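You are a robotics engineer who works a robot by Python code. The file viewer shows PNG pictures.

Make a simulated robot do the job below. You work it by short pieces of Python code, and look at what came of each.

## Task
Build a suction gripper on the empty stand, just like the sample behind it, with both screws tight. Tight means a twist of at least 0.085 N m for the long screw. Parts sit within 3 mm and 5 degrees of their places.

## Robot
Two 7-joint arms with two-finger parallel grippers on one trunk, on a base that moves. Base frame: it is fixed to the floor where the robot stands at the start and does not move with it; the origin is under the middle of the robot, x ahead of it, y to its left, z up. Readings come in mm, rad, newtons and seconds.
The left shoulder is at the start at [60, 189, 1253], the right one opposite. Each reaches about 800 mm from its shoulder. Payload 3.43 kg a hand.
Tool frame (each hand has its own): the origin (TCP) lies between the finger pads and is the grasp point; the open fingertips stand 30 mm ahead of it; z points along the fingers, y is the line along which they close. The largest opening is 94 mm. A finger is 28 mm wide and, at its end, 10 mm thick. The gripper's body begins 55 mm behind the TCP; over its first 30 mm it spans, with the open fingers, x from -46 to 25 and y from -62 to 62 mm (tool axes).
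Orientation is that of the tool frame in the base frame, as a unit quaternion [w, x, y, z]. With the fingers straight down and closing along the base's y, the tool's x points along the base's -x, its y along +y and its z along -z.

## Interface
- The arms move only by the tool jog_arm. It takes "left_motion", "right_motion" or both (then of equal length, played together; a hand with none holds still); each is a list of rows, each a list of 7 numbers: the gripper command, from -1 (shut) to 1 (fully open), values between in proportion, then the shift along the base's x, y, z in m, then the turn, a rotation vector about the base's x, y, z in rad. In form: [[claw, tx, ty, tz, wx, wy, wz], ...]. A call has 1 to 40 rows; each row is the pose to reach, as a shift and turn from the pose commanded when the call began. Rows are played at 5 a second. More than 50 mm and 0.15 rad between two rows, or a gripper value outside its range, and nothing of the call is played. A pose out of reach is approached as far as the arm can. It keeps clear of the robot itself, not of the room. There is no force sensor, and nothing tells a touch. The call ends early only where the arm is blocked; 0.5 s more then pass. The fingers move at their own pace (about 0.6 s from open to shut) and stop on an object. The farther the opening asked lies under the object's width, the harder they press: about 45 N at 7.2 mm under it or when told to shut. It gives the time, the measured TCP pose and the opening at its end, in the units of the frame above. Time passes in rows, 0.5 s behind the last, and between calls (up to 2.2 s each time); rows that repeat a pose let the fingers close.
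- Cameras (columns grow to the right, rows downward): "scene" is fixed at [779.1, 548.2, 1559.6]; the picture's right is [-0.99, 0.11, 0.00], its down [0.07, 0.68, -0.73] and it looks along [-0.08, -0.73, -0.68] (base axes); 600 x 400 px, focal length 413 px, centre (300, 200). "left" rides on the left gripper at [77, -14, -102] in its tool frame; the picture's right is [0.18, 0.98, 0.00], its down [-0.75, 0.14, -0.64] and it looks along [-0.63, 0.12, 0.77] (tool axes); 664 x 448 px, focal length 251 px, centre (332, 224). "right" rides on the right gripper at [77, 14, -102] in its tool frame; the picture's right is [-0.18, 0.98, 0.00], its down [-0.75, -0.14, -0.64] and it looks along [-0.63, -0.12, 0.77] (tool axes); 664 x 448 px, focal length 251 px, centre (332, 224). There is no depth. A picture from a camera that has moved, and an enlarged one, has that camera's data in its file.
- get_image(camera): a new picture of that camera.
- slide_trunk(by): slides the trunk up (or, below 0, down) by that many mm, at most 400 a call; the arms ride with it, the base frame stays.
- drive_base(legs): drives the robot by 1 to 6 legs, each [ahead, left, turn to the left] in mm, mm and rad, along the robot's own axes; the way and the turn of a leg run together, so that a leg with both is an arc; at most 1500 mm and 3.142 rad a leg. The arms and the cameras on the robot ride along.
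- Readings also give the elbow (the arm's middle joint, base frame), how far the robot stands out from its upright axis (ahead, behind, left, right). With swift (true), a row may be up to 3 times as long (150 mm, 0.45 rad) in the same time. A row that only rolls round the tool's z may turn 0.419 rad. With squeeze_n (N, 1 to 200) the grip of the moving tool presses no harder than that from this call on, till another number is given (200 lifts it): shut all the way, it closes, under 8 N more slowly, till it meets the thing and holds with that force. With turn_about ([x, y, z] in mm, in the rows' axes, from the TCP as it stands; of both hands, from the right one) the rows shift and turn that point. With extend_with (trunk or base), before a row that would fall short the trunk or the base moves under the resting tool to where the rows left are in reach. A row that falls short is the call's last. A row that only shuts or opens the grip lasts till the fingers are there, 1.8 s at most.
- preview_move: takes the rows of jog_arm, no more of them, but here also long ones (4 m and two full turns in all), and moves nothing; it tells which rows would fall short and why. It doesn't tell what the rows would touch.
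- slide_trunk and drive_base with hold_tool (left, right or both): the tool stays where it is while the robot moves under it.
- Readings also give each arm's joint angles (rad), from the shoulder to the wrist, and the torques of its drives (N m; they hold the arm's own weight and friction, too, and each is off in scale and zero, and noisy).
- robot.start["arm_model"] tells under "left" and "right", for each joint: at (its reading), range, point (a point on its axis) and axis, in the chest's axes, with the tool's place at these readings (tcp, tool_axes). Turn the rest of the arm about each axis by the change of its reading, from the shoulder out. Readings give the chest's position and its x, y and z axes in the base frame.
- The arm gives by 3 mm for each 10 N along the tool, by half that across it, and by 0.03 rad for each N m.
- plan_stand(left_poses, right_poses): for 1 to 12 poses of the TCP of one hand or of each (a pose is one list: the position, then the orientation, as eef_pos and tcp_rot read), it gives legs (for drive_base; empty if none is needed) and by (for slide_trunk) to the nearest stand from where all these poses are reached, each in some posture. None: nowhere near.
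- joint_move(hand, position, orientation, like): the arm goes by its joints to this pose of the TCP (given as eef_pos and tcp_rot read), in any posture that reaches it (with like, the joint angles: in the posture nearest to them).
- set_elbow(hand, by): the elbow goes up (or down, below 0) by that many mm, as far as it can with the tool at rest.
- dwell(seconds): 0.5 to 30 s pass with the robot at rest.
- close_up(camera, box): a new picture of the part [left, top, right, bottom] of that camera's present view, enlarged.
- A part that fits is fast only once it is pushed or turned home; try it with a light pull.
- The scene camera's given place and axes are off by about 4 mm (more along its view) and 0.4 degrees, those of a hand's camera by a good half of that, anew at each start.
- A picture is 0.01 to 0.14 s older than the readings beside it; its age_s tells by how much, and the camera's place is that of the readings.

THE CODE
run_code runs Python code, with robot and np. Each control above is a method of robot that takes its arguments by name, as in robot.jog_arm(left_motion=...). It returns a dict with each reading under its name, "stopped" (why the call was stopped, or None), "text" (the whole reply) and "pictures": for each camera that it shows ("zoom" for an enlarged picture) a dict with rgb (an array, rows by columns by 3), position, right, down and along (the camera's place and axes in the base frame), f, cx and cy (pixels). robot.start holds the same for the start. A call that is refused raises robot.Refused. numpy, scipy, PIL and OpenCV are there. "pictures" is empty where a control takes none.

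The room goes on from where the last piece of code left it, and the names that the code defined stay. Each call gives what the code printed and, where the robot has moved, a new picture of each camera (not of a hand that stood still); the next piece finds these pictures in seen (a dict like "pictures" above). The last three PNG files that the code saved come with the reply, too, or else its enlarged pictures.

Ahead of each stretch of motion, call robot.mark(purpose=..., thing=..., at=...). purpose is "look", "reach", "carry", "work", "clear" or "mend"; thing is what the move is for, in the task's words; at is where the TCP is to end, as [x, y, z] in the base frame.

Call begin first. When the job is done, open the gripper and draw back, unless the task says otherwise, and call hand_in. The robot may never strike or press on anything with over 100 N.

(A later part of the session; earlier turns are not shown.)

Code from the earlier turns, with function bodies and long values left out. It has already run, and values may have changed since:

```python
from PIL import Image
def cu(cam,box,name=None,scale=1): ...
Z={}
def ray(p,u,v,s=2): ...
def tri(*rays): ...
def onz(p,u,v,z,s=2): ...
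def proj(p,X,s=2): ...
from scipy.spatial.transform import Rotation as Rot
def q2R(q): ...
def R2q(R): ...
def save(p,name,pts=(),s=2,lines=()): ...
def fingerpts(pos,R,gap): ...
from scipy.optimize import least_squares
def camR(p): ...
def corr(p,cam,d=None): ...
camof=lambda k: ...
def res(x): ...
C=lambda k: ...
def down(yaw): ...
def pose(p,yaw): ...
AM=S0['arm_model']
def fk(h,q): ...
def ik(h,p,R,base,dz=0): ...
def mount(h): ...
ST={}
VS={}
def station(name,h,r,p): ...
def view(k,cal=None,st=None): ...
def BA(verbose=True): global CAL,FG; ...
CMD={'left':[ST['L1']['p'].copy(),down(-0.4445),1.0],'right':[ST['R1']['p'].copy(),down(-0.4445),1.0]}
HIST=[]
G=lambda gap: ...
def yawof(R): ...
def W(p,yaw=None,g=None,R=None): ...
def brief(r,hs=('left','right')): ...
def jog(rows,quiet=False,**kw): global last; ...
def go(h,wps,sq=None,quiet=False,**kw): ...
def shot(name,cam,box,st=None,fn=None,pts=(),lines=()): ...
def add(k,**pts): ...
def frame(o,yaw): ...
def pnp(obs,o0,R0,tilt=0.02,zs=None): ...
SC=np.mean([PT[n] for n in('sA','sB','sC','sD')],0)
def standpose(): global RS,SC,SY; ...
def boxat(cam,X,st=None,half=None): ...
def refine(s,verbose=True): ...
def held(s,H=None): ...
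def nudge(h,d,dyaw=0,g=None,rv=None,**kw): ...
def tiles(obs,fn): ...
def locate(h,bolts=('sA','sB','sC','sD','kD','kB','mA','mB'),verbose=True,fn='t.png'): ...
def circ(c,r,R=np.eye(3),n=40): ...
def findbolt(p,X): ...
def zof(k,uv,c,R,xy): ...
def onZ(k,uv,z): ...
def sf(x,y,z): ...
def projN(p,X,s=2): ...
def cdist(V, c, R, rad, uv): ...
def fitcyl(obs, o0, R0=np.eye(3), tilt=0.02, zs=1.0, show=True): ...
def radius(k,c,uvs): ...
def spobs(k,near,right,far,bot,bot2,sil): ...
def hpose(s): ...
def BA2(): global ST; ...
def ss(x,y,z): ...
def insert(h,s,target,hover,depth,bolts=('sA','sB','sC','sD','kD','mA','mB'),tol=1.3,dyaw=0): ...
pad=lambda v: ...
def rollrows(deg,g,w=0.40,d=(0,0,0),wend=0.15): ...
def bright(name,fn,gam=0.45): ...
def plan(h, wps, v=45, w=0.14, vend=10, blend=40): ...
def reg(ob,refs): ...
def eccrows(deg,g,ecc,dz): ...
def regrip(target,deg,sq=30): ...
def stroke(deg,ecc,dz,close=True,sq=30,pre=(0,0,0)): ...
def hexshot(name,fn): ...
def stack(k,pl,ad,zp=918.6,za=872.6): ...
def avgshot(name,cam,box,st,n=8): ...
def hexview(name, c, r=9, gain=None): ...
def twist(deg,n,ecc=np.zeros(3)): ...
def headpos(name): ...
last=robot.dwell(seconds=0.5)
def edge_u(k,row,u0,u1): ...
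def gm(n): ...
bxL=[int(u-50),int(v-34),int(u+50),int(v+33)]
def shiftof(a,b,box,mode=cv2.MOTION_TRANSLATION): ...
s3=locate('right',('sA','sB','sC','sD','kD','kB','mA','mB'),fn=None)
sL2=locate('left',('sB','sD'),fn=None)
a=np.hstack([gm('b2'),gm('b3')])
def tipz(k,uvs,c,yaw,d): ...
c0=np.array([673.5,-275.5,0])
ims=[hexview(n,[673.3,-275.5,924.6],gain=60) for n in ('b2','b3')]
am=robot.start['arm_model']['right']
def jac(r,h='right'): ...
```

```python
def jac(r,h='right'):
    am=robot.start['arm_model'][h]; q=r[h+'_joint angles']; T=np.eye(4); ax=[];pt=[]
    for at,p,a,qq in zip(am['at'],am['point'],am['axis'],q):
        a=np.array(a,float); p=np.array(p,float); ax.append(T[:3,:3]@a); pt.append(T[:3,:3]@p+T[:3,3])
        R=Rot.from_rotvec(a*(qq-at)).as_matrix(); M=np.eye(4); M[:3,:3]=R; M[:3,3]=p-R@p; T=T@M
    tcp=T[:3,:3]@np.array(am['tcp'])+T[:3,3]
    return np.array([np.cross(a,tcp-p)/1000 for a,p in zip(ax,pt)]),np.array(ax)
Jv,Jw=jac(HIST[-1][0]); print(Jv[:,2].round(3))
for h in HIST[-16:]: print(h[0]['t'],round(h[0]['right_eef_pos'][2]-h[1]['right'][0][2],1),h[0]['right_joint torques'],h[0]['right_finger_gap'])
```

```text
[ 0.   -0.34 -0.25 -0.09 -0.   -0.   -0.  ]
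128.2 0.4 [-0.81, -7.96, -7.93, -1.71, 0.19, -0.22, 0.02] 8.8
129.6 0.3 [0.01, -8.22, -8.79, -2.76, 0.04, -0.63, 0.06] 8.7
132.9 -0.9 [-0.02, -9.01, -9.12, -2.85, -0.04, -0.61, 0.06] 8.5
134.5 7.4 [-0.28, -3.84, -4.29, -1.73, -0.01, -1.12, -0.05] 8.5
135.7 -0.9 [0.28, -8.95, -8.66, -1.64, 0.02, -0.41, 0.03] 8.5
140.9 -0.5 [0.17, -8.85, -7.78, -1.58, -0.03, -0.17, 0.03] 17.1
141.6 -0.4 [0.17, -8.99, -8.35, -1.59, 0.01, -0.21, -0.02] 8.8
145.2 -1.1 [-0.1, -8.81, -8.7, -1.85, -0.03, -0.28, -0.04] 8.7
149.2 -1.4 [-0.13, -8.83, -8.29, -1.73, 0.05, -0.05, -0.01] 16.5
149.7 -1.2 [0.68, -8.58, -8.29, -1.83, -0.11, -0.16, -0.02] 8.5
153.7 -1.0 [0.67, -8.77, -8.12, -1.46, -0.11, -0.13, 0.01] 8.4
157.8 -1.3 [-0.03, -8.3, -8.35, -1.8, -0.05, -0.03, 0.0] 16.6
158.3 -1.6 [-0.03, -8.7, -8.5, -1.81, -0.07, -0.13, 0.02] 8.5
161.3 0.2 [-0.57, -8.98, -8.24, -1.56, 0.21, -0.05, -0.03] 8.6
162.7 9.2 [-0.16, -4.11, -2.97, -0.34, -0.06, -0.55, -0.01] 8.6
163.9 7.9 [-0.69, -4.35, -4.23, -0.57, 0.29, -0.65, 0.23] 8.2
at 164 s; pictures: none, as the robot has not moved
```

```python
T0=np.mean([h[0]['right_joint torques'] for h in HIST[-11:-2]],0); print(T0, np.std([h[0]['right_joint torques'] for h in HIST[-11:-2]],0))
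print(np.column_stack([Jv,Jw]).round(3))
for i in (-13,-2,-1):
    r_=HIST[i][0]; Jv_,Jw_=jac(r_); Jc=Jv_+np.cross(Jw_,[0,0,-0.028]); d=np.array(r_['right_joint torques'])-T0
    sd=np.array([.4,.3,.3,.2,.1,.1,.03]); A=np.vstack([np.column_stack([Jc,Jw_])/sd[:,None],np.diag([1/5,1/5,1e-3,1/.15,1/.15,1/.5])])
    x=np.linalg.lstsq(A,np.r_[d/sd,np.zeros(6)],rcond=None)[0]; print(r_['t'],d.round(2),x.round(2),'res',(d-np.column_stack([Jc,Jw_])@x).round(2), 'chest z',r_['chest position'])
print([h[0]['chest position'] for h in HIST[-8:]],[h[0]['trunk travel left (down, up)'] for h in HIST[-8:]])
```

```text
[ 0.09 -8.76 -8.29 -1.69 -0.01 -0.13 -0.01] [0.37 0.2  0.24 0.14 0.09 0.08 0.02]
[[ 0.21 -0.27  0.    0.   -0.   -1.  ]
 [-0.24 -0.19 -0.34 -0.61  0.8  -0.  ]
 [-0.35 -0.27 -0.25 -0.61  0.8  -0.  ]
 [-0.37 -0.28 -0.09 -0.61  0.8  -0.  ]
 [-0.03  0.04 -0.    0.17  0.13 -0.98]
 [-0.16 -0.13 -0.   -0.61  0.79 -0.  ]
 [-0.    0.   -0.    0.   -0.   -1.  ]]
134.5 [-0.37  4.92  4.   -0.04  0.   -0.99 -0.04] [  2.39   2.49 -19.78   0.07  -0.11   0.04] res [ 0.   -0.54  0.76 -0.03  0.   -0.07 -0.  ] chest z [364.5, -147.6, 1254.7]
162.7 [-0.25  4.65  5.32  1.35 -0.05 -0.42 -0.  ] [ -0.11   0.32 -17.18   0.12  -0.2    0.01] res [-0.13 -0.96  1.25  0.04 -0.05 -0.15  0.01] chest z [367.0, -148.0, 1256.4]
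163.9 [-0.78  4.41  4.06  1.12  0.3  -0.52  0.24] [ -1.03   2.41 -15.79   0.11  -0.18  -0.23] res [-0.14 -0.56  0.59  0.2  -0.05 -0.15  0.01] chest z [366.4, -148.2, 1256.3]
[[368.1, -148.3, 1255.6], [368.1, -148.1, 1255.6], [368.1, -148.2, 1255.6], [368.2, -146.9, 1255.4], [368.3, -146.8, 1255.4], [367.9, -149.6, 1254.9], [367.0, -148.0, 1256.4], [366.4, -148.2, 1256.3]] [[-826.0, 164.0], [-826.0, 164.0], [-826.0, 164.0], [-826.0, 164.0], [-826.0, 164.0], [-826.0, 164.0], [-826.0, 164.0], [-826.0, 164.0]]
at 164 s; pictures: none, as the robot has not moved
```

```python
robot.mark(purpose='work',thing='second screw',at=[673.6,-275.6,951.3])
rows=[[-1,0,0,.003,0,0,0],[-1,0,0,.006,0,0,0],[-1,0,0,.007,0,0,0],[G(14),0,0,.007,0,0,0],[G(14),0,0,.009,0,0,0],[G(14),0,0,.0098,0,0,0],[G(14),0,0,.0098,0,0,0],[-1,0,0,.0098,0,0,0]]
r=jog({'right':rows},squeeze_n=200)
s4=locate('right',('sA','sB','sC','sD','kD','kB','mA','mB'),fn=None)
avgshot('b4','right',[307,160,357,194],s4,6); shot('p4','right',[230,60,440,201],s4)
a=np.hstack([gm('b3'),gm('b4')]); Image.fromarray(a).save('cmp.png')
```

```text
t 166.0 stopped None
right pos [673.0, -272.9, 952.0] -cmd [-1.23  2.13 -0.2 ] rot-cmd [4.5 0.3 1.4] yaw -44.92 gap 7.5 
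   q [-0.653, 0.585, 0.607, 1.733, 0.014, 0.215, 0.977] tau [0.1, -8.79, -8.48, -1.99, 0.07, -0.29, -0.03]
R75 TCP [ 673.42 -274.53  951.86] (vs readings [-0.34 -1.15 -0.49] [-0.3  0.8 -0.1] ) yaw -44.86 tilt [-1.3  4. ] -cmd [-0.81  0.5  -0.34] {'sA': [0.07, -0.01], 'sB': [0.02, 0.07], 'sD': [-0.04, 0.03], 'kD': [-0.03, -0.12], 'kB': [-0.07, 0.08], 'mB': [0.02, -0.07]}
at 166 s; pictures: scene, cmp.png
```

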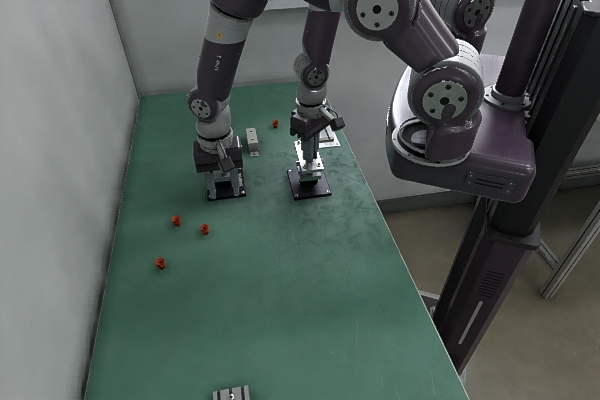

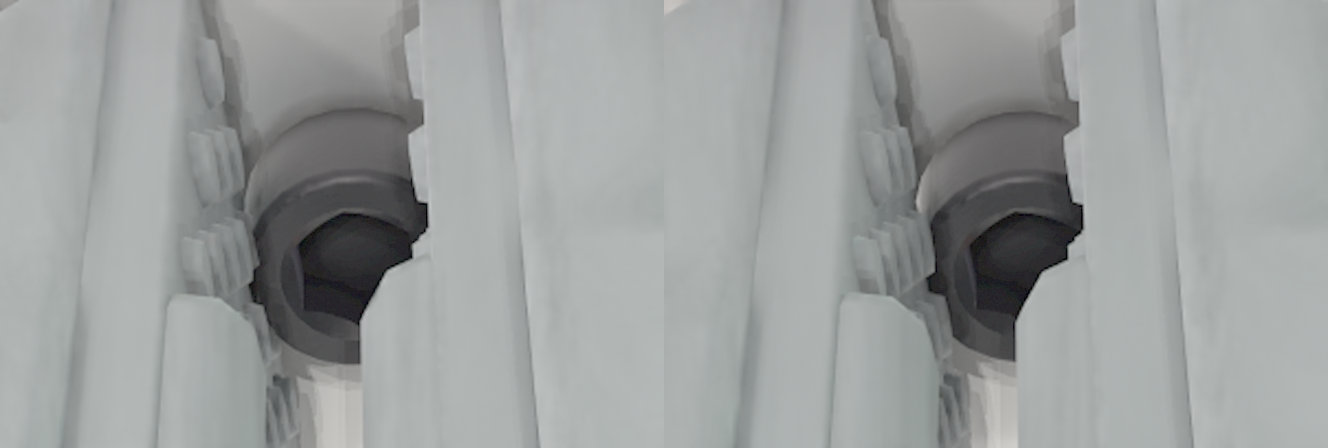

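```python
r=nudge('right',np.array([0,0,-17.0]),v=4,vend=2)
s5=locate('right',('sA','sB','sC','sD','kD','kB','mA','mB'),fn=None)
avgshot('b5','right',[307,160,357,194],s5,6)
a=np.hstack([gm('b4'),gm('b5')]); Image.fromarray(a).save('cmp.png')
print('head shift',shiftof('b4','b5',(280,90,400,190)))
def wrench(r_):
    Jv_,Jw_=jac(r_); Jc=Jv_+np.cross(Jw_,[0,0,-0.028]); d=np.array(r_['right_joint torques'])-T0
    sd=np.array([.4,.3,.3,.2,.1,.1,.03]); A=np.vstack([np.column_stack([Jc,Jw_])/sd[:,None],np.diag([1/5,1/5,1e-3,1/.15,1/.15,1/.5])])
    x=np.linalg.lstsq(A,np.r_[d/sd,np.zeros(6)],rcond=None)[0]; print(r_['t'],d.round(2),x.round(2), 'chest',r_['chest position'])
wrench(r)
```

```text
t 167.4 stopped None
right pos [673.8, -273.3, 950.9] -cmd [-0.43  1.73 15.7 ] rot-cmd [ 1.1 -2.6  4. ] yaw -44.77 gap 7.6 
   q [-0.651, 0.595, 0.606, 1.721, -0.002, 0.216, 0.99] tau [0.09, 0.31, -0.31, -1.02, 0.08, -1.79, -0.07]
R76 TCP [ 672.86 -274.57  951.07] (vs readings [-0.09 -1.18 -0.32] [ 0.2 -0.2 -0.9] ) yaw -44.79 tilt [3.1 0.5] -cmd [-1.37  0.46 15.87] {'sA': [0.05, -0.02], 'sB': [-0.01, 0.06], 'sD': [-0.05, 0.03], 'kD': [0.02, -0.09], 'kB': [-0.06, -0.01], 'mB': [0.03, 0.03]}
head shift (array([1.35, 6.46], dtype=float32), 0.991)
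167.4 [-0.    9.07  7.98  0.67  0.09 -1.66 -0.06] [  3.64   3.41 -35.64   0.24  -0.23   0.05] chest [364.6, -147.9, 1256.1]
at 167 s; pictures: scene, cmp.png
```

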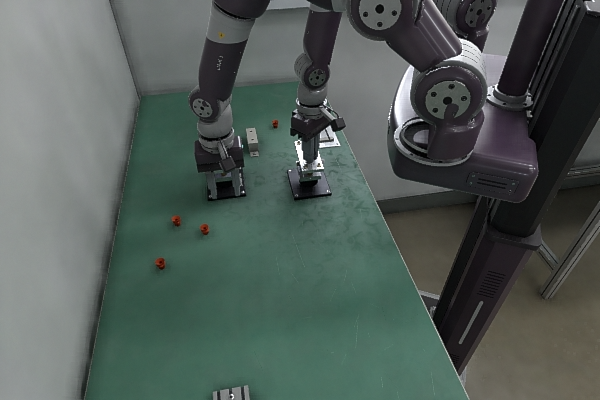

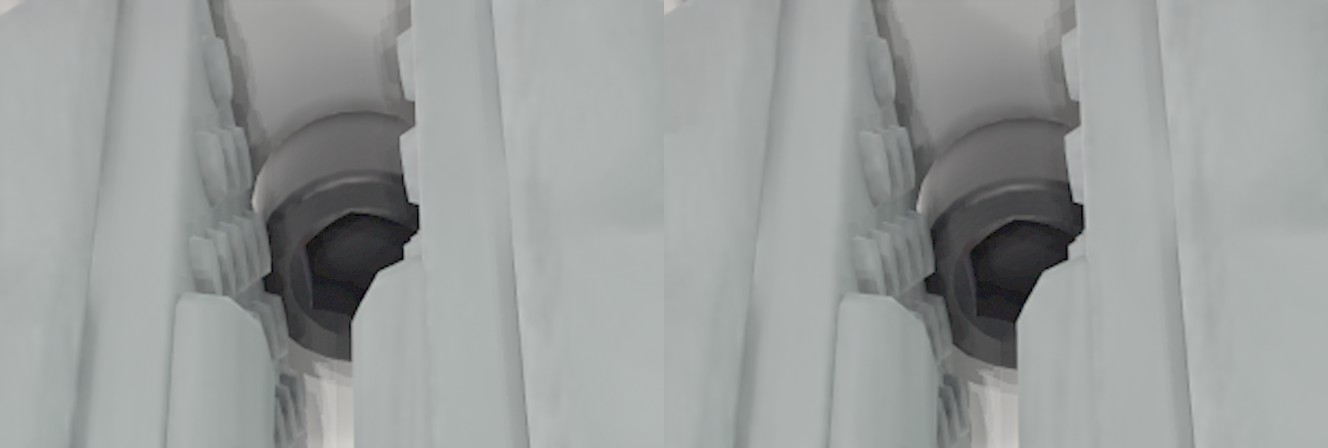

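```python
avgshot('b6','right',[307,160,357,194],s5,6)
print('head shift',shiftof('b5','b6',(280,90,400,190)))
print(cu('right',[307,160,357,194]).keys())
for k in sorted([k for k in ST if k[0]=='R' and k[1:].isdigit() and int(k[1:])>=56],key=lambda k:int(k[1:])): print(k,ST[k]['p'],round(yawof(ST[k]['R'])))
```

```text
head shift (array([0.01, 0.01], dtype=float32), 0.9999)
dict_keys(['position', 'right', 'down', 'along', 'f', 'cx', 'cy', 'age_s', 'rgb'])
R56 [ 676.1  -317.3   950.81] -155
R57 [ 676.05 -316.61  950.44] 165
R58 [ 675.64 -316.88  949.66] -155
R59 [ 676.58 -317.31  950.36] 165
R60 [ 675.89 -316.94  950.77] 65
R61 [ 675.59 -317.07  949.65] -35
R62 [ 675.8  -316.73  949.38] -74
R63 [ 676.43 -316.6   949.07] -115
R64 [ 676.22 -316.3   949.06] -115
R65 [ 676.29 -316.54  949.  ] -116
R66 [ 673.12 -276.58  951.24] 172
R67 [ 673.73 -275.97  950.27] 172
R68 [ 673.7  -275.65  949.39] -150
R69 [ 672.42 -276.54  950.18] 150
R70 [ 673.62 -275.68  950.57] -20
R71 [ 673.59 -275.41  950.88] -20
R73 [ 674.03 -276.16  948.92] -44
R75 [ 673.42 -274.53  951.86] -45
R76 [ 672.86 -274.57  951.07] -45
at 167 s; pictures: 731_zoom.png, 732_zoom.png, 733_zoom.png
```

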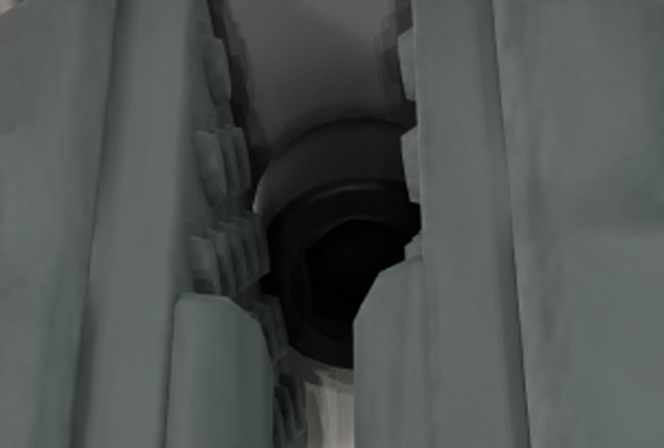

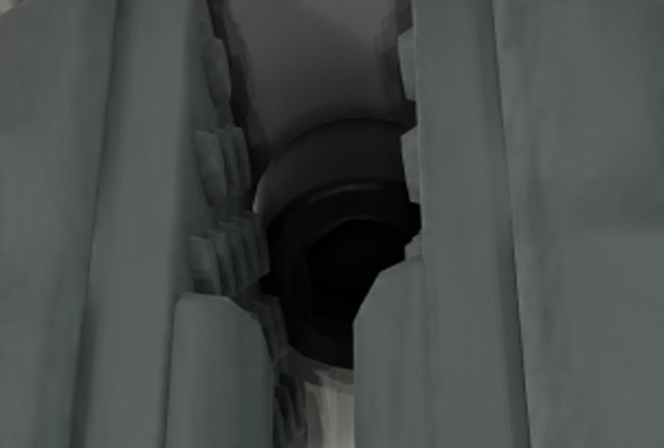

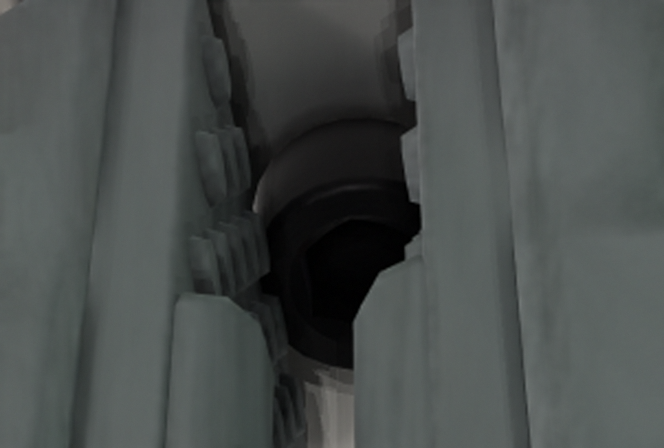

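```python
shot('k76','right',[120,195,240,276],s5,'k76.png')
# earlier pictures that show the key, best resolution first
KC=np.array([595,-520,838.]); L=[]
for k in Z:
    if k not in VS or k.startswith('_'): continue
    try: V=view(k)
    except Exception: continue
    if (KC-V['position'])@V['along']<=0: continue
    u,v=proj(V,KC,1); h_,w_=V['rgb'].shape[:2]
    if 0<u<w_ and 0<v<h_: L.append((round(V['f']/((KC-V['position'])@V['along']),1),k,VS[k],V['position'].round(0).tolist(),(int(u),int(v))))
for l in sorted(L,reverse=True)[:20]: print(l)
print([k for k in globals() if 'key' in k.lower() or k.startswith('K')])
```

```text
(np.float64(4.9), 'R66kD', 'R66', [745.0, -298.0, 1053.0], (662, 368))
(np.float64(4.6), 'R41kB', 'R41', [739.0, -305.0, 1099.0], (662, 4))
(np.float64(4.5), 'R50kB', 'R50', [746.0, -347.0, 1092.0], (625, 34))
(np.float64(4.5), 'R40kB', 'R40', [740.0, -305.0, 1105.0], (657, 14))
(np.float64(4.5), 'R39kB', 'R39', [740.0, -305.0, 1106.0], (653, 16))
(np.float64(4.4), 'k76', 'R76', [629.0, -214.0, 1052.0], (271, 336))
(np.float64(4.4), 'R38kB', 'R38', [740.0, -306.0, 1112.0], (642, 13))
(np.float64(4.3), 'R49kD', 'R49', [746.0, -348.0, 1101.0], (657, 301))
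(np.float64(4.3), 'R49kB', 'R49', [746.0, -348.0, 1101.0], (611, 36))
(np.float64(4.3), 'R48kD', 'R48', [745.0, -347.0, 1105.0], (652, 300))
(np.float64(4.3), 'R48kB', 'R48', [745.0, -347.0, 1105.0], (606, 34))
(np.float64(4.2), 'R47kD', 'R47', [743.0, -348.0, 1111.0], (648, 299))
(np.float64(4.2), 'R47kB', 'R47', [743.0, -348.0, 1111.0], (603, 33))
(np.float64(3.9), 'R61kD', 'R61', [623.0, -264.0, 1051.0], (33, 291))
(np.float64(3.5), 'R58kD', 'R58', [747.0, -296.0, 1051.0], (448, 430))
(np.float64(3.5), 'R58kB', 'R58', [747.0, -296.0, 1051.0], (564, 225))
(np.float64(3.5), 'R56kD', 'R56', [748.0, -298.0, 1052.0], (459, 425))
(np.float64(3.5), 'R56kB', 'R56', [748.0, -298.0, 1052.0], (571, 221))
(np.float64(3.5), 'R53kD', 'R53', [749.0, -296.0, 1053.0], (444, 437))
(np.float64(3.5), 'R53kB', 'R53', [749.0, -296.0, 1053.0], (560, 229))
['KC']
at 167 s; pictures: k76.png
```

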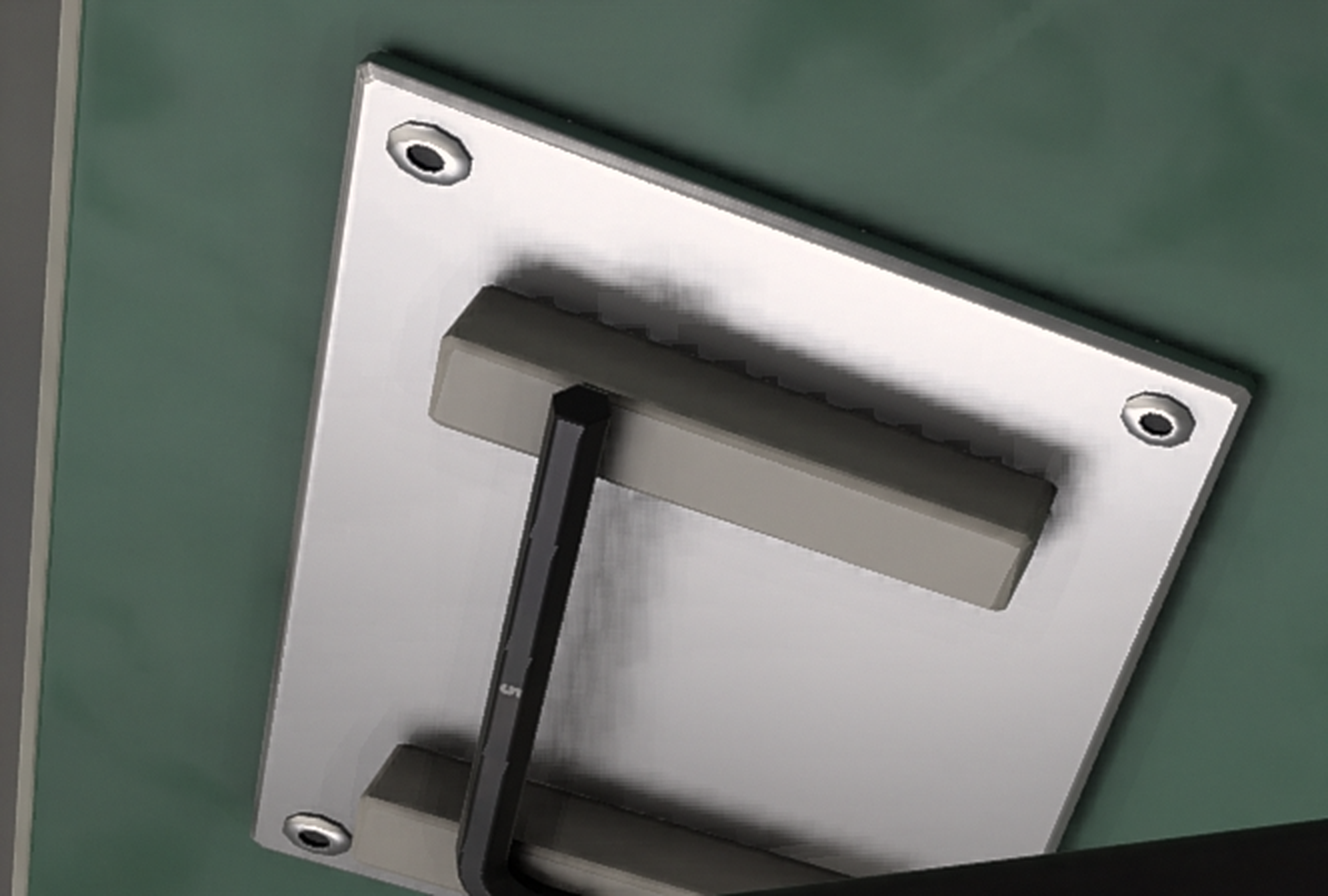

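```python
L=[]
for k in Z:
    if k not in VS or k.startswith('_'): continue
    try: V=view(k)
    except Exception: continue
    ok=True
    for X in ([590,-565,838.],[625,-562,838.]):
        X=np.array(X)
        if (X-V['position'])@V['along']<=0: ok=False; break
        u,v=proj(V,X,1); h_,w_=V['rgb'].shape[:2]
        if not(0<u<w_ and 0<v<h_): ok=False
    if ok: L.append((round(float(V['f']/((X-V['position'])@V['along'])),1),k,VS[k],V['position'].round(0).tolist(),(int(u),int(v))))
for l in sorted(L,reverse=True)[:25]: print(l)
print('bench edge',[onZ('k76',uv,820.5) for uv in ((85,5),(60,430),(35,880))])
print('tray',[onZ('k76',uv,823.5) for uv in ((362,72),(1248,398),(252,838))])
```

```text
(3.0, 'R76kD', 'R76', [629.0, -214.0, 1052.0], (171, 420))
(3.0, 'R75kD', 'R75', [630.0, -214.0, 1054.0], (171, 421))
(3.0, 'R73kD', 'R73', [630.0, -216.0, 1050.0], (159, 424))
(2.8, 'r_key', 'R0', [249.0, -421.0, 1185.0], (225, 368))
(2.6, 'l32a', 'L35', [859.0, -75.0, 1066.0], (561, 421))
(2.6, 'l29a', 'L35', [859.0, -75.0, 1066.0], (561, 421))
(2.6, 'l28a', 'L35', [859.0, -75.0, 1066.0], (561, 421))
(2.4, 'r1a', 'R1', [410.0, -636.0, 1185.0], (248, 368))
(2.4, 'L35kB', 'L35', [859.0, -75.0, 1066.0], (526, 414))
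(1.9, 's28a', 'scene', [781.0, 547.0, 1553.0], (323, 82))
(1.9, 's23a', 'scene', [781.0, 547.0, 1553.0], (323, 82))
(1.8, 'key', 'scene', [781.0, 547.0, 1553.0], (422, 107))
(1.4, 'l20a', 'L35', [859.0, -75.0, 1066.0], (300, 438))
(1.1, 'r_f', 'R0', [249.0, -421.0, 1185.0], (232, 361))
bench edge [array([ 532.9 , -467.67,  820.5 ]), array([ 538.55, -533.05,  820.5 ]), array([ 546.61, -624.2 ,  820.5 ])]
tray [array([ 557.94, -457.7 ,  823.5 ]), array([ 646.42, -449.81,  823.5 ]), array([ 569.23, -593.92,  823.5 ])]
at 167 s; pictures: none, as the robot has not moved
```

```python
save(view('r_key'),'a.png'); save(view('r1a'),'b.png'); save(view('key'),'c.png')
```

```text
at 167 s; pictures: a.png, b.png, c.png
```

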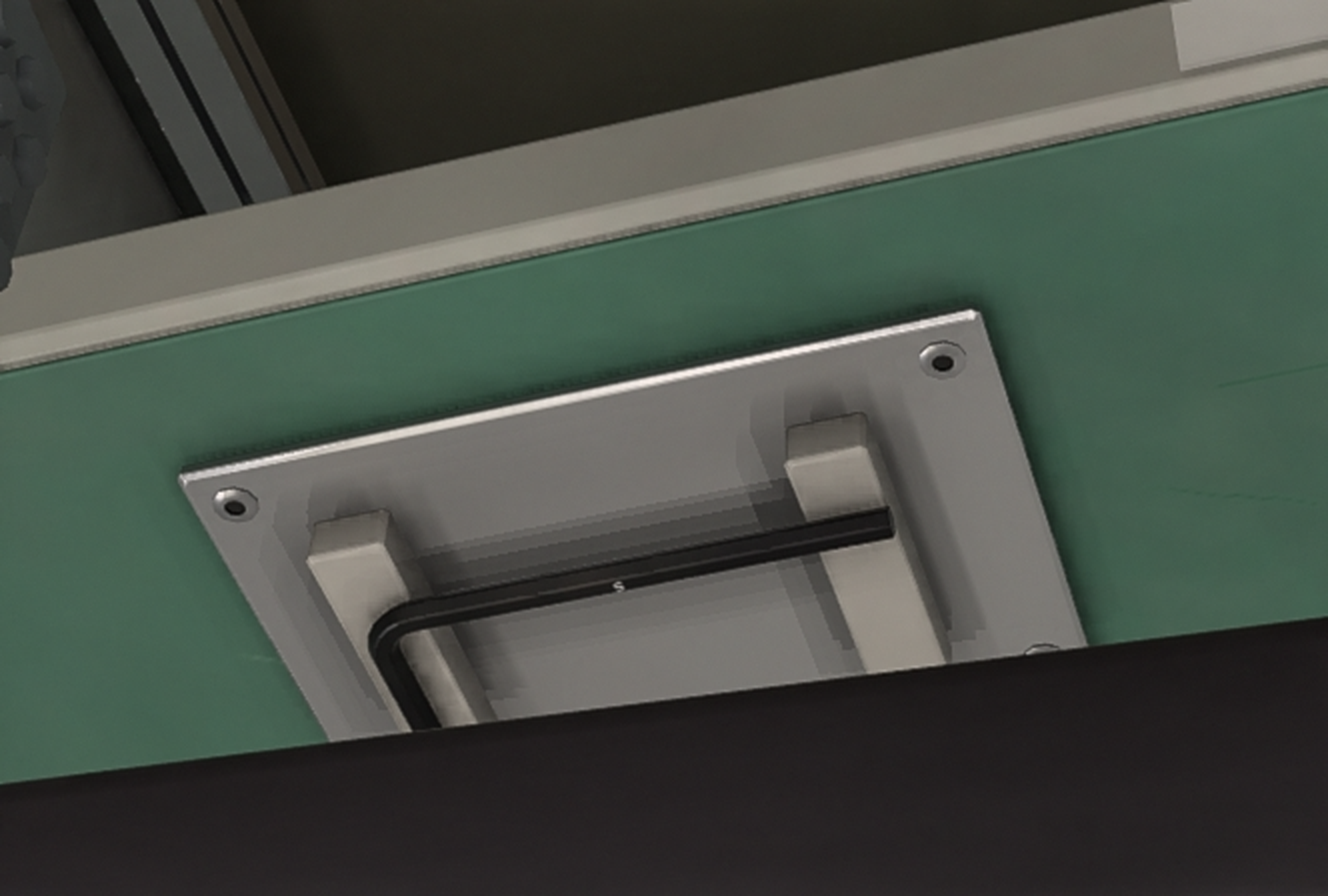

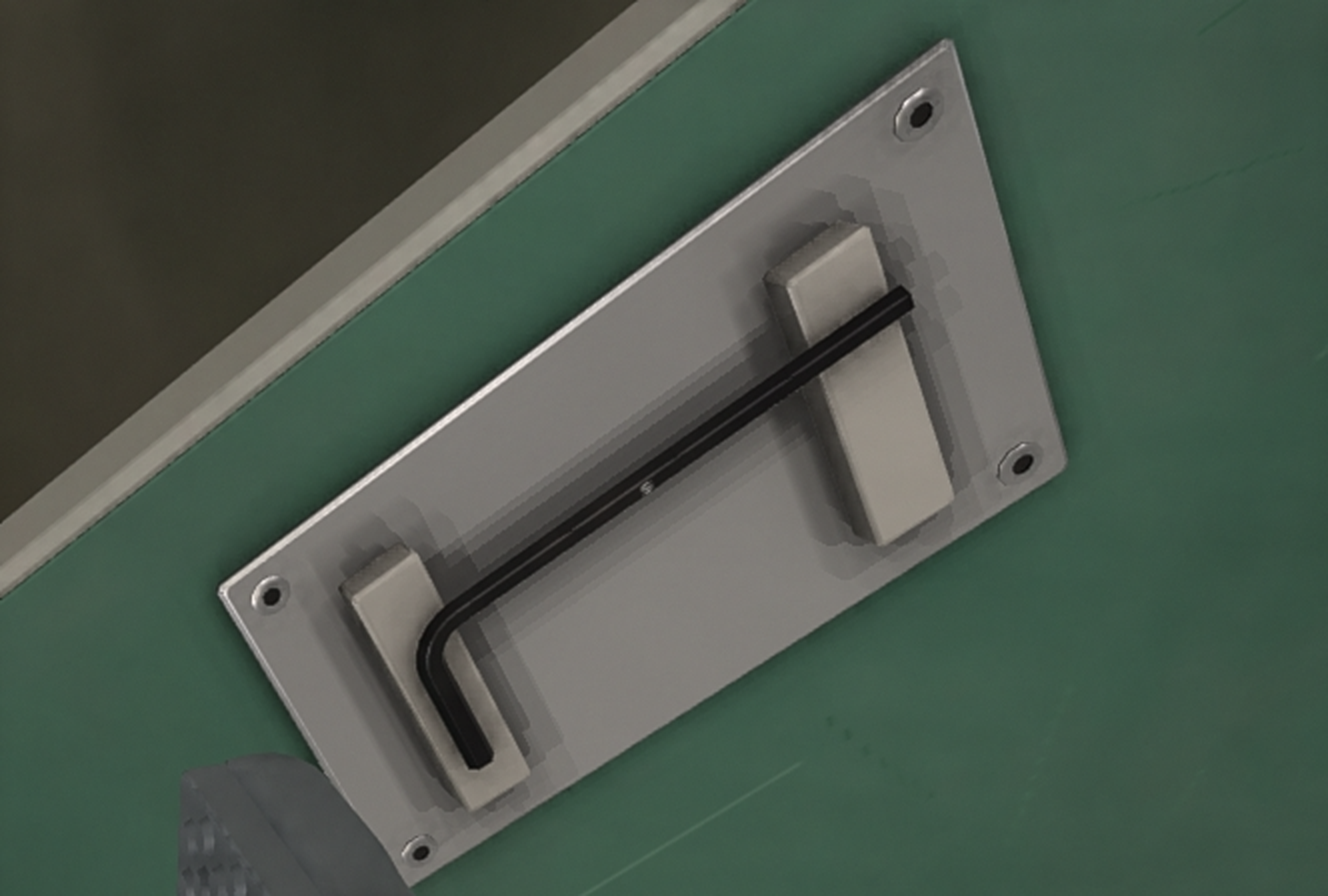

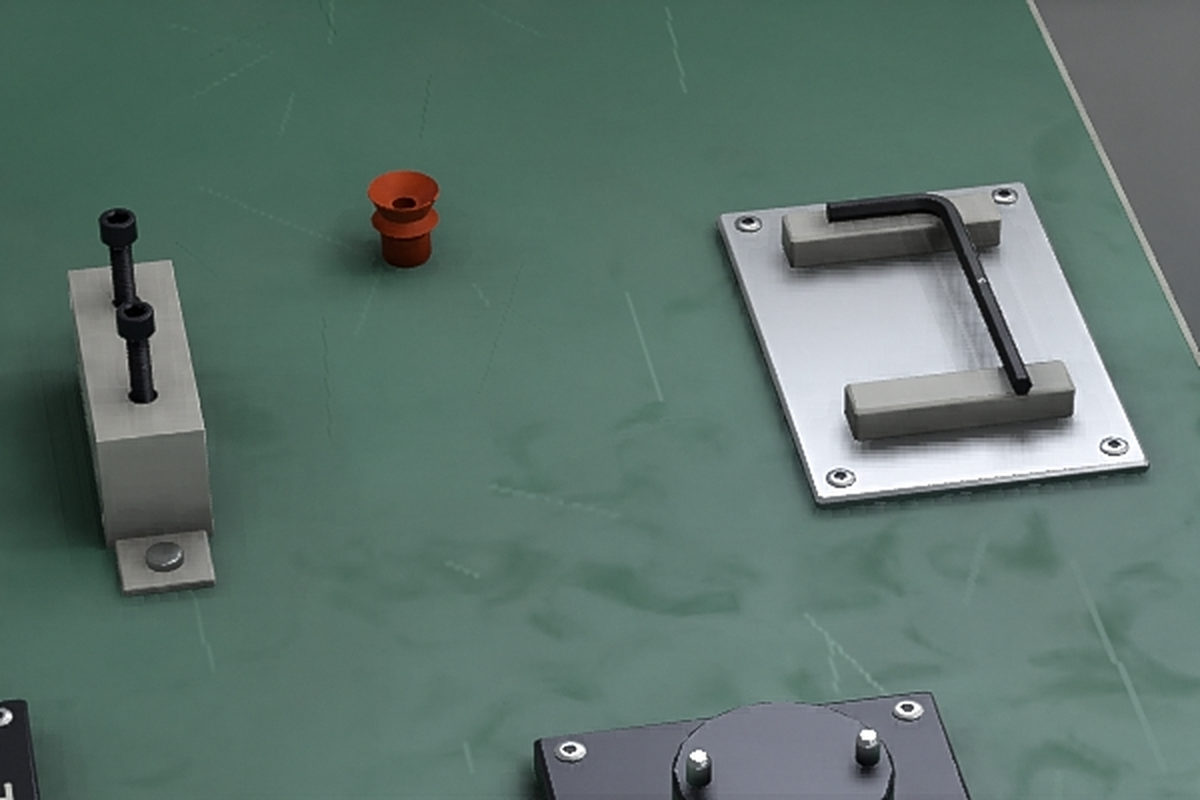

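```python
def T_(**o): return tri(*[ray(view(k),*uv) for k,uv in o.items()])
print('long end',T_(k76=(581,407),r1a=(907,296),r_key=(890,521),key=(1021,384)))
print('short tip',T_(r1a=(481,763),key=(828,212)))
print('label',T_(k76=(511,691),r1a=(646,488),r_key=(618,586),key=(982,281)))
print('block1 corners',T_(k76=(446,338),r1a=(868,226),r_key=(866,447)),T_(k76=(430,417),r1a=(786,283),r_key=(786,463)),T_(k76=(1033,540),r1a=(955,500)),T_(k76=(1002,610),r1a=(880,546)))
print('block2',[onZ('r1a',uv,835.5) for uv in ((413,551),(354,597),(530,772),(470,810))])
print('short arm',[onZ('r1a',uv,838) for uv in ((481,763),(455,715),(432,672))],'long',[onZ('r1a',uv,838) for uv in ((470,603),(700,440),(907,296))])
print('long k76',[onZ('k76',uv,838) for uv in ((581,407),(535,620),(490,830))])
am=robot.start['arm_model']['right']; print(am['range'],am['at'],am['point'],am['axis'],am['tcp'],am['tool_axes'])
```

```text
long end (array([ 588.71, -477.  ,  836.64]), array([0.21, 0.39, 0.31, 0.54]))
short tip (array([ 629.45, -566.03,  836.62]), array([0.21, 0.21]))
label (array([ 592.74, -524.01,  838.83]), array([0.1 , 0.15, 0.12, 0.22]))
block1 corners (array([ 574.44, -478.68,  833.1 ]), array([0.08, 0.05, 0.09])) (array([ 575.43, -492.18,  832.79]), array([0.22, 0.19, 0.3 ])) (array([ 633.73, -473.69,  833.03]), array([0.02, 0.02])) (array([ 634.46, -487.07,  832.76]), array([0.05, 0.05]))
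block2 [array([ 579.55, -563.29,  835.5 ]), array([ 581.2 , -575.83,  835.5 ]), array([ 638.54, -557.96,  835.5 ]), array([ 639.47, -571.12,  835.5 ])]
short arm [array([ 628.8 , -566.38,  838.  ]), array([ 615.35, -567.55,  838.  ]), array([ 603.76, -568.52,  838.  ])] long [array([ 594.72, -557.86,  838.  ]), array([ 590.64, -513.26,  838.  ]), array([ 587.81, -477.3 ,  838.  ])]
long k76 [array([ 589.08, -475.04,  838.  ]), array([ 592.3 , -511.26,  838.  ]), array([ 595.99, -552.33,  838.  ])]
[[-2.25147, 2.25147], [-0.31416, 2.70526], [-0.45379, 1.65806], [0.03491, 2.56563], [-2.86234, 2.86234], [-2.00713, 0.95993], [-3.00197, 3.00197]] [0.75136, 0.35116, 0.35203, 1.8785, 0.0007, 0.55955, -0.75206] [[58.2, -187.9, -99.4], [58.0, -187.9, 0.6], [97.7, -225.0, 149.8], [191.9, -313.1, 248.7], [247.0, -364.6, 193.9], [318.6, -431.4, 38.3], [318.8, -431.4, -31.7]] [[0.0016, -0.0008, -1.0], [0.6827, 0.7307, 0.0005], [0.6827, 0.7307, 0.0005], [0.6827, 0.7307, 0.0005], [0.3895, -0.3633, -0.8464], [0.6831, 0.7303, 0.0009], [0.0022, -0.0008, -1.0]] [319.1, -431.6, -166.7] [[-1.0, 0.0, -0.0022], [0.0, 1.0, -0.0008], [0.0022, -0.0008, -1.0]]
at 167 s; pictures: none, as the robot has not moved
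```

```python
robot.mark(purpose='clear',thing='second screw',at=[680,-305,985])
p=CMD['right'][0].copy()
rows=[[-1,0,0,.005,0,0,0],[-1,0,0,.011,0,0,0],[-1,0,0,.0145,0,0,0],[-1,0,0,.0155,0,0,0],[G(20),0,0,.0155,0,0,0],[G(20),0,0,.017,0,0,0]]
r=jog({'right':rows},quiet=True)
robot.mark(purpose='reach',thing='hex key',at=[680,-305,985])
r=go('right',[W([674,-276,972],-43,G(20)),W([684,-300,985],0,G(20))],vend=14,blend=15)
s=locate('right',('sA','sB','sC','sD','kD','kB','mA','mB'),fn=None); sH=s
V=view('_t') if False else None
Z['_t']=robot.get_image(camera='right')['pictures']['right']; VS['_t']=s
for nm,c in (('sp',[673.5,-275.5,924.6]),('sm',[675.9,-317.2,924.6])):
    u,v=proj(view('_t'),c,1); avgshot(nm,'right',[int(u-25),int(v-17),int(u+25),int(v+17)],s,8)
ims=[hexview('sp',[673.5,-275.5,924.6],gain=70),hexview('sm',[675.9,-317.2,924.6],gain=70)]; Image.fromarray(np.hstack(ims)).resize((1440,720)).save('hx.png')
shot('pl1','right',[215,60,455,222],s,'pl1.png')
```

```text
t 171.1 stopped None
right pos [683.9, -298.7, 985.0] -cmd [-0.1  1.3  0. ] rot-cmd [-0.  4. -2.] yaw -0.11 gap 19.5 
   q [-0.578, 0.504, 0.576, 1.761, 0.002, 0.304, 0.134] tau [0.45, -7.93, -8.77, -2.17, -0.07, 0.02, -0.06]
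R77 TCP [ 683.53 -299.25  984.62] (vs readings [-0.34 -0.33 -0.53] [ 0.1  0.1 -9.1] ) yaw -0.67 tilt [-4.7  0.6] -cmd [-0.47  0.75 -0.38] {'sA': [0.02, -0.02], 'sB': [-0.0, 0.12], 'kD': [-0.03, -0.11]}
at 171 s; pictures: scene, right, hx.png, pl1.png
```

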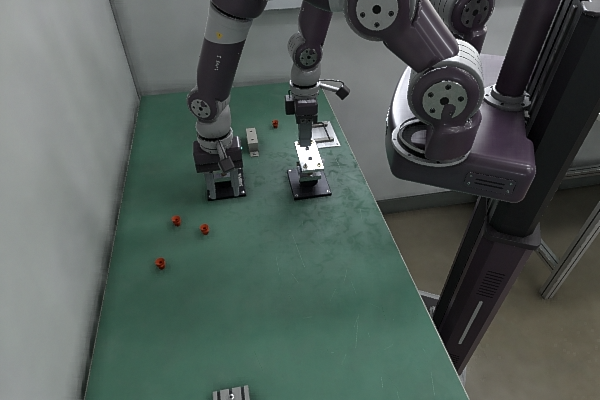

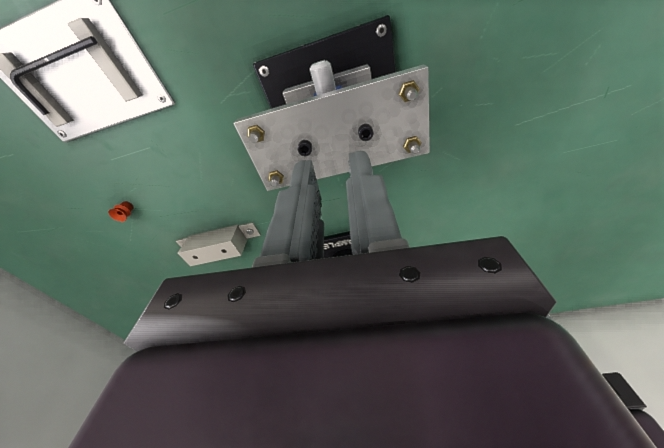

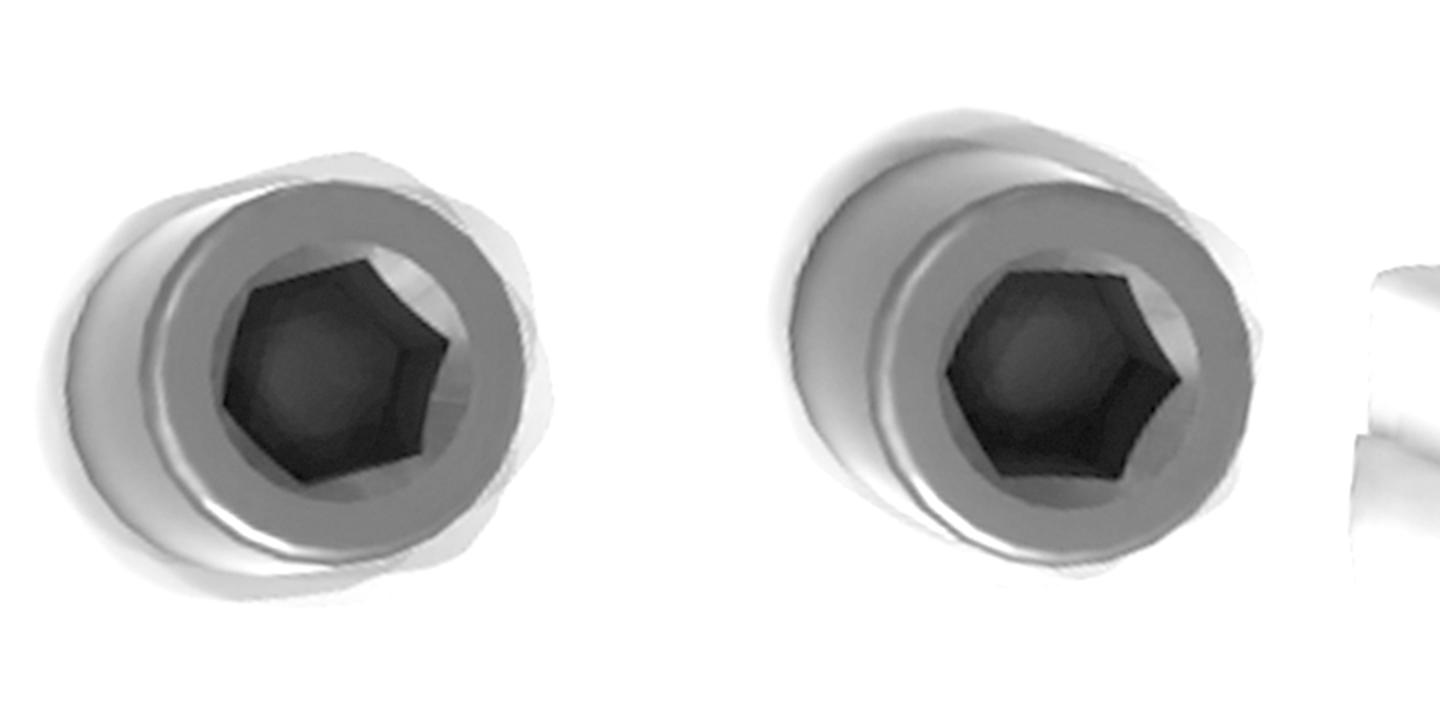

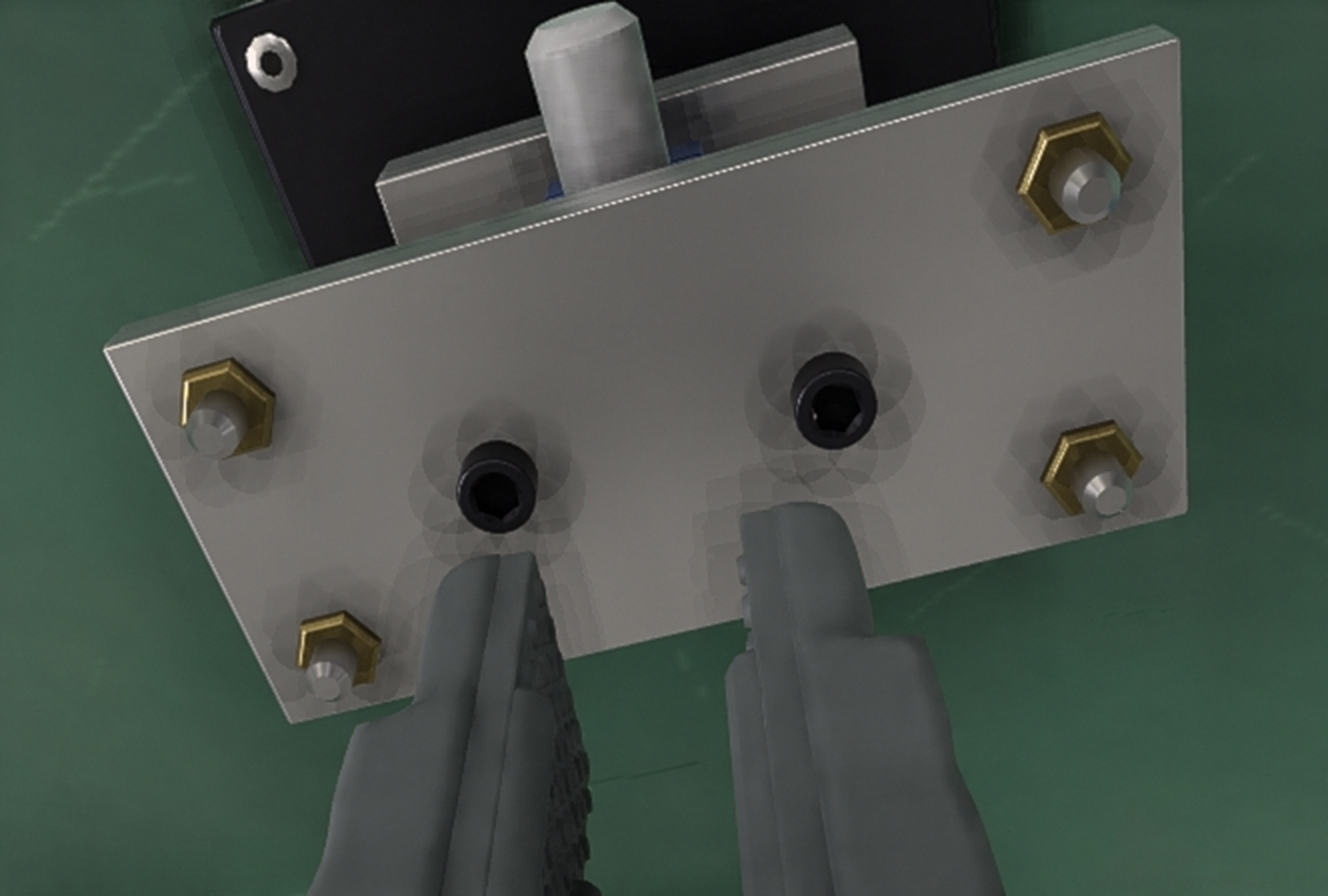

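```python
out=stack('pl1',[(291,722),(1187,511),(1180,39),(104,349)],[(0,0)]*0 or [(377,184),(857,39)]) if False else None
P=np.array([(RS.T@(onZ('pl1',uv,918.6)-SC))[:2] for uv in [(291,722),(1187,511),(1180,39),(104,349)]]); print(P,P.mean(0),np.degrees(np.arctan2(-(P[1]-P[0]+P[2]-P[3])[0],(P[1]-P[0]+P[2]-P[3])[1])))
for uv in [(212,437),(1092,192),(1108,501),(327,686)]: X=onZ('pl1',uv,929.7); print(X,RS.T@(X-SC))
SP=np.array([673.05,-275.8,924.6]); SM=np.array([675.65,-317.6,924.6])
def usepose(S,beta,tipz,L=25.,ahead=24.,arm=33.):
    b=np.radians(beta); z=np.array([np.cos(b),np.sin(b),0]); y=np.array([0,0,1.]); x=np.cross(y,z); R=np.column_stack([x,y,z])
    return np.r_[S[:2],tipz]-R@np.array([L,-arm,ahead]),R
base=last['robot x, y, heading']
for S,bs in ((SM,(28,0,-32,-60)),(SP,(45,15,-15,-45))):
    for b in bs:
        p,R=usepose(S,b,922); q,e=ik('right',p,R,base); print(b,p.round(0),q.round(2),round(e,2),'wrist',(p-135*R[:,2]).round(0))
print(ik('right',[594,-544,860],down(np.radians(94.85)),base))
```

```text
[[ 25.46 -61.64]
 [ 28.    61.54]
 [-25.14  62.62]
 [-27.79 -60.57]] [0.13 0.49] -1.205478381221062
[ 660.18 -346.7   929.7 ] [-17.9 -48.7  98.8]
[ 653.59 -247.92  929.7 ] [-16.22  50.28  98.8 ]
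[ 687.93 -245.78  929.7 ] [18.17 49.55 98.8 ]
[ 693.96 -344.85  929.7 ] [ 15.92 -49.68  98.8 ]
28 [ 666. -351.  955.] [ 0.02  0.12  1.66  1.26  2.07  0.96 -1.45] 116.62 wrist [ 547. -414.  955.]
0 [ 652. -343.  955.] [-0.45  0.83  1.63  1.12  0.01 -2.01  1.58] 0.0 wrist [ 517. -343.  955.]
-32 [ 642. -326.  955.] [-1.22  1.03  1.12  1.38  1.35 -1.66  1.95] 0.0 wrist [ 528. -255.  955.]
-60 [ 642. -309.  955.] [-1.22  1.33 -0.21  2.28 -1.41  0.96 -1.3 ] 113.74 wrist [ 574. -192.  955.]
45 [ 674. -310.  955.] [-0.09  0.18  1.66  1.15  1.91  0.96 -1.4 ] 113.32 wrist [ 578. -406.  955.]
15 [ 656. -306.  955.] [-0.33 -0.02  1.66  1.47  2.68  0.96 -1.53] 127.37 wrist [ 526. -341.  955.]
-15 [ 643. -294.  955.] [-1.22  1.    1.24  1.37  1.08 -1.8   1.98] 0.0 wrist [ 513. -259.  955.]
-45 [ 638. -277.  955.] [-1.35  1.32 -0.21  2.31 -1.5   0.96 -1.29] 118.81 wrist [ 543. -181.  955.]
(array([ 0.22,  0.93,  0.5 ,  1.71, -1.13, -0.  , -1.2 ]), np.float64(5.575330035274208e-07))
at 171 s; pictures: none, as the robot has not moved
```

```python
def ik2(h,p,R,base,dz=0,seeds=None):
    Rb=Rot.from_euler('z',base[2]).as_matrix(); pc=Rb.T@(np.array(p)-[base[0],base[1],1255+dz]); Rc=Rb.T@R
    rg=np.array(AM[h]['range']); mid=rg.mean(1); half=(rg[:,1]-rg[:,0])/2
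    def f(q):
        pp,RR=fk(h,q); return np.r_[pp-pc,200*Rot.from_matrix(RR@Rc.T).as_rotvec(),0.05*((q-mid)/half)**3]
    best=None
    for q0 in seeds or [[-0.4,1,1.2,1.2,0,-1.8,1.6],[0.3,1,1.2,1.2,-1,-1.6,1.4],[-1.2,1,1.2,1.2,1.2,-1.6,1.9]]:
        s=least_squares(f,np.array(q0,float),bounds=(rg[:,0],rg[:,1]))
        if best is None or s.cost<best.cost: best=s
    return best.x,np.linalg.norm(best.fun[:6]),np.min(np.minimum(best.x-rg[:,0],rg[:,1]-best.x))
for S,bs in ((SM,(28,15,0,-32,-45)),(SP,(45,30,15,-15,-30,-45))):
    for b in bs:
        p,R=usepose(S,b,922); q,e,m=ik2('right',p,R,base); print(b,p.round(0),q.round(2),round(e,2),'margin',round(m,2),'wrist',(p-205*R[:,2]).round(0))
def q_of(R): x=Rot.from_matrix(R).as_quat(); return [x[3],*x[:3]]
def prev(h,wps,**kw):
    p,R,g=CMD[h]; rows=[]; rv=np.zeros(3); 
    for a,b in wps: rows.append([g,*((np.array(a)-p)/1000).tolist(),*Rot.from_matrix(b@R.T).as_rotvec().tolist()])
    r=robot.preview_move(**{h+'_motion':rows},**kw); print(r['text'])
for S,b in ((SM,28),(SP,45),(SP,-15)):
    print(b); prev('right',[usepose(S,b,960),usepose(S,b,922),usepose(S,b-25,922)])
```

```text
28 [ 666. -351.  955.] [ 0.18  1.02  1.16  1.34 -1.14 -1.74  1.23] 0.0 margin 0.27 wrist [ 485. -447.  955.]
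15 [ 659. -348.  955.] [-0.    0.98  1.33  1.3  -0.76 -1.92  1.25] 0.0 margin 0.08 wrist [ 461. -401.  955.]
0 [ 652. -343.  955.] [-0.45  0.85  1.63  1.1   0.01 -2.01  1.58] 0.0 margin 0.0 wrist [ 447. -343.  955.]
-32 [ 642. -326.  955.] [-1.22  1.04  1.12  1.36  1.35 -1.66  1.95] 0.0 margin 0.35 wrist [ 468. -217.  955.]
-45 [ 641. -318.  955.] [-1.27  1.07  1.    1.32  1.61 -1.56  1.81] 0.0 margin 0.45 wrist [ 496. -173.  955.]
45 [ 674. -310.  955.] [ 0.09  1.05  1.04  1.32 -1.33 -1.64  1.31] 0.0 margin 0.37 wrist [ 529. -455.  955.]
30 [ 665. -309.  955.] [-0.01  1.    1.22  1.33 -1.   -1.8   1.23] 0.0 margin 0.2 wrist [ 487. -412.  955.]
15 [ 656. -306.  955.] [-0.31  0.93  1.44  1.24 -0.44 -2.01  1.38] 0.0 margin 0.0 wrist [ 458. -359.  955.]
-15 [ 643. -294.  955.] [-1.22  1.01  1.24  1.35  1.08 -1.8   1.98] 0.0 margin 0.21 wrist [ 445. -241.  955.]
-30 [ 640. -285.  955.] [-1.37  1.04  1.08  1.34  1.45 -1.61  1.89] 0.0 margin 0.4 wrist [ 462. -183.  955.]
-45 [ 638. -277.  955.] [-1.39  1.12  0.89  1.31  1.73 -1.54  1.74] 0.0 margin 0.46 wrist [ 493. -132.  955.]
28
right hand would fall short: row 1, 2, 3 (row 1: joint 3, 6 at its end (1 is at the shoulder); short by 20.0 mm and 0.681 rad; another posture of the arm reaches the last pose; with extend_with the robot looks for a place from which the rows are in reach)
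45
right hand would fall short: row 1, 2, 3 (row 1: joint 3, 6 at its end (1 is at the shoulder); short by 7.0 mm and 0.646 rad; another posture of the arm reaches the last pose; with extend_with the robot looks for a place from which the rows are in reach)
-15
right hand would fall short: row 1, 2, 3 (row 1: joint 3, 5 at its end (1 is at the shoulder); short by 21.0 mm and 1.117 rad; the last pose is in reach with the trunk moved by -250.0 mm; with extend_with the robot looks for a place from which the rows are in reach)
at 171 s; pictures: scene
```

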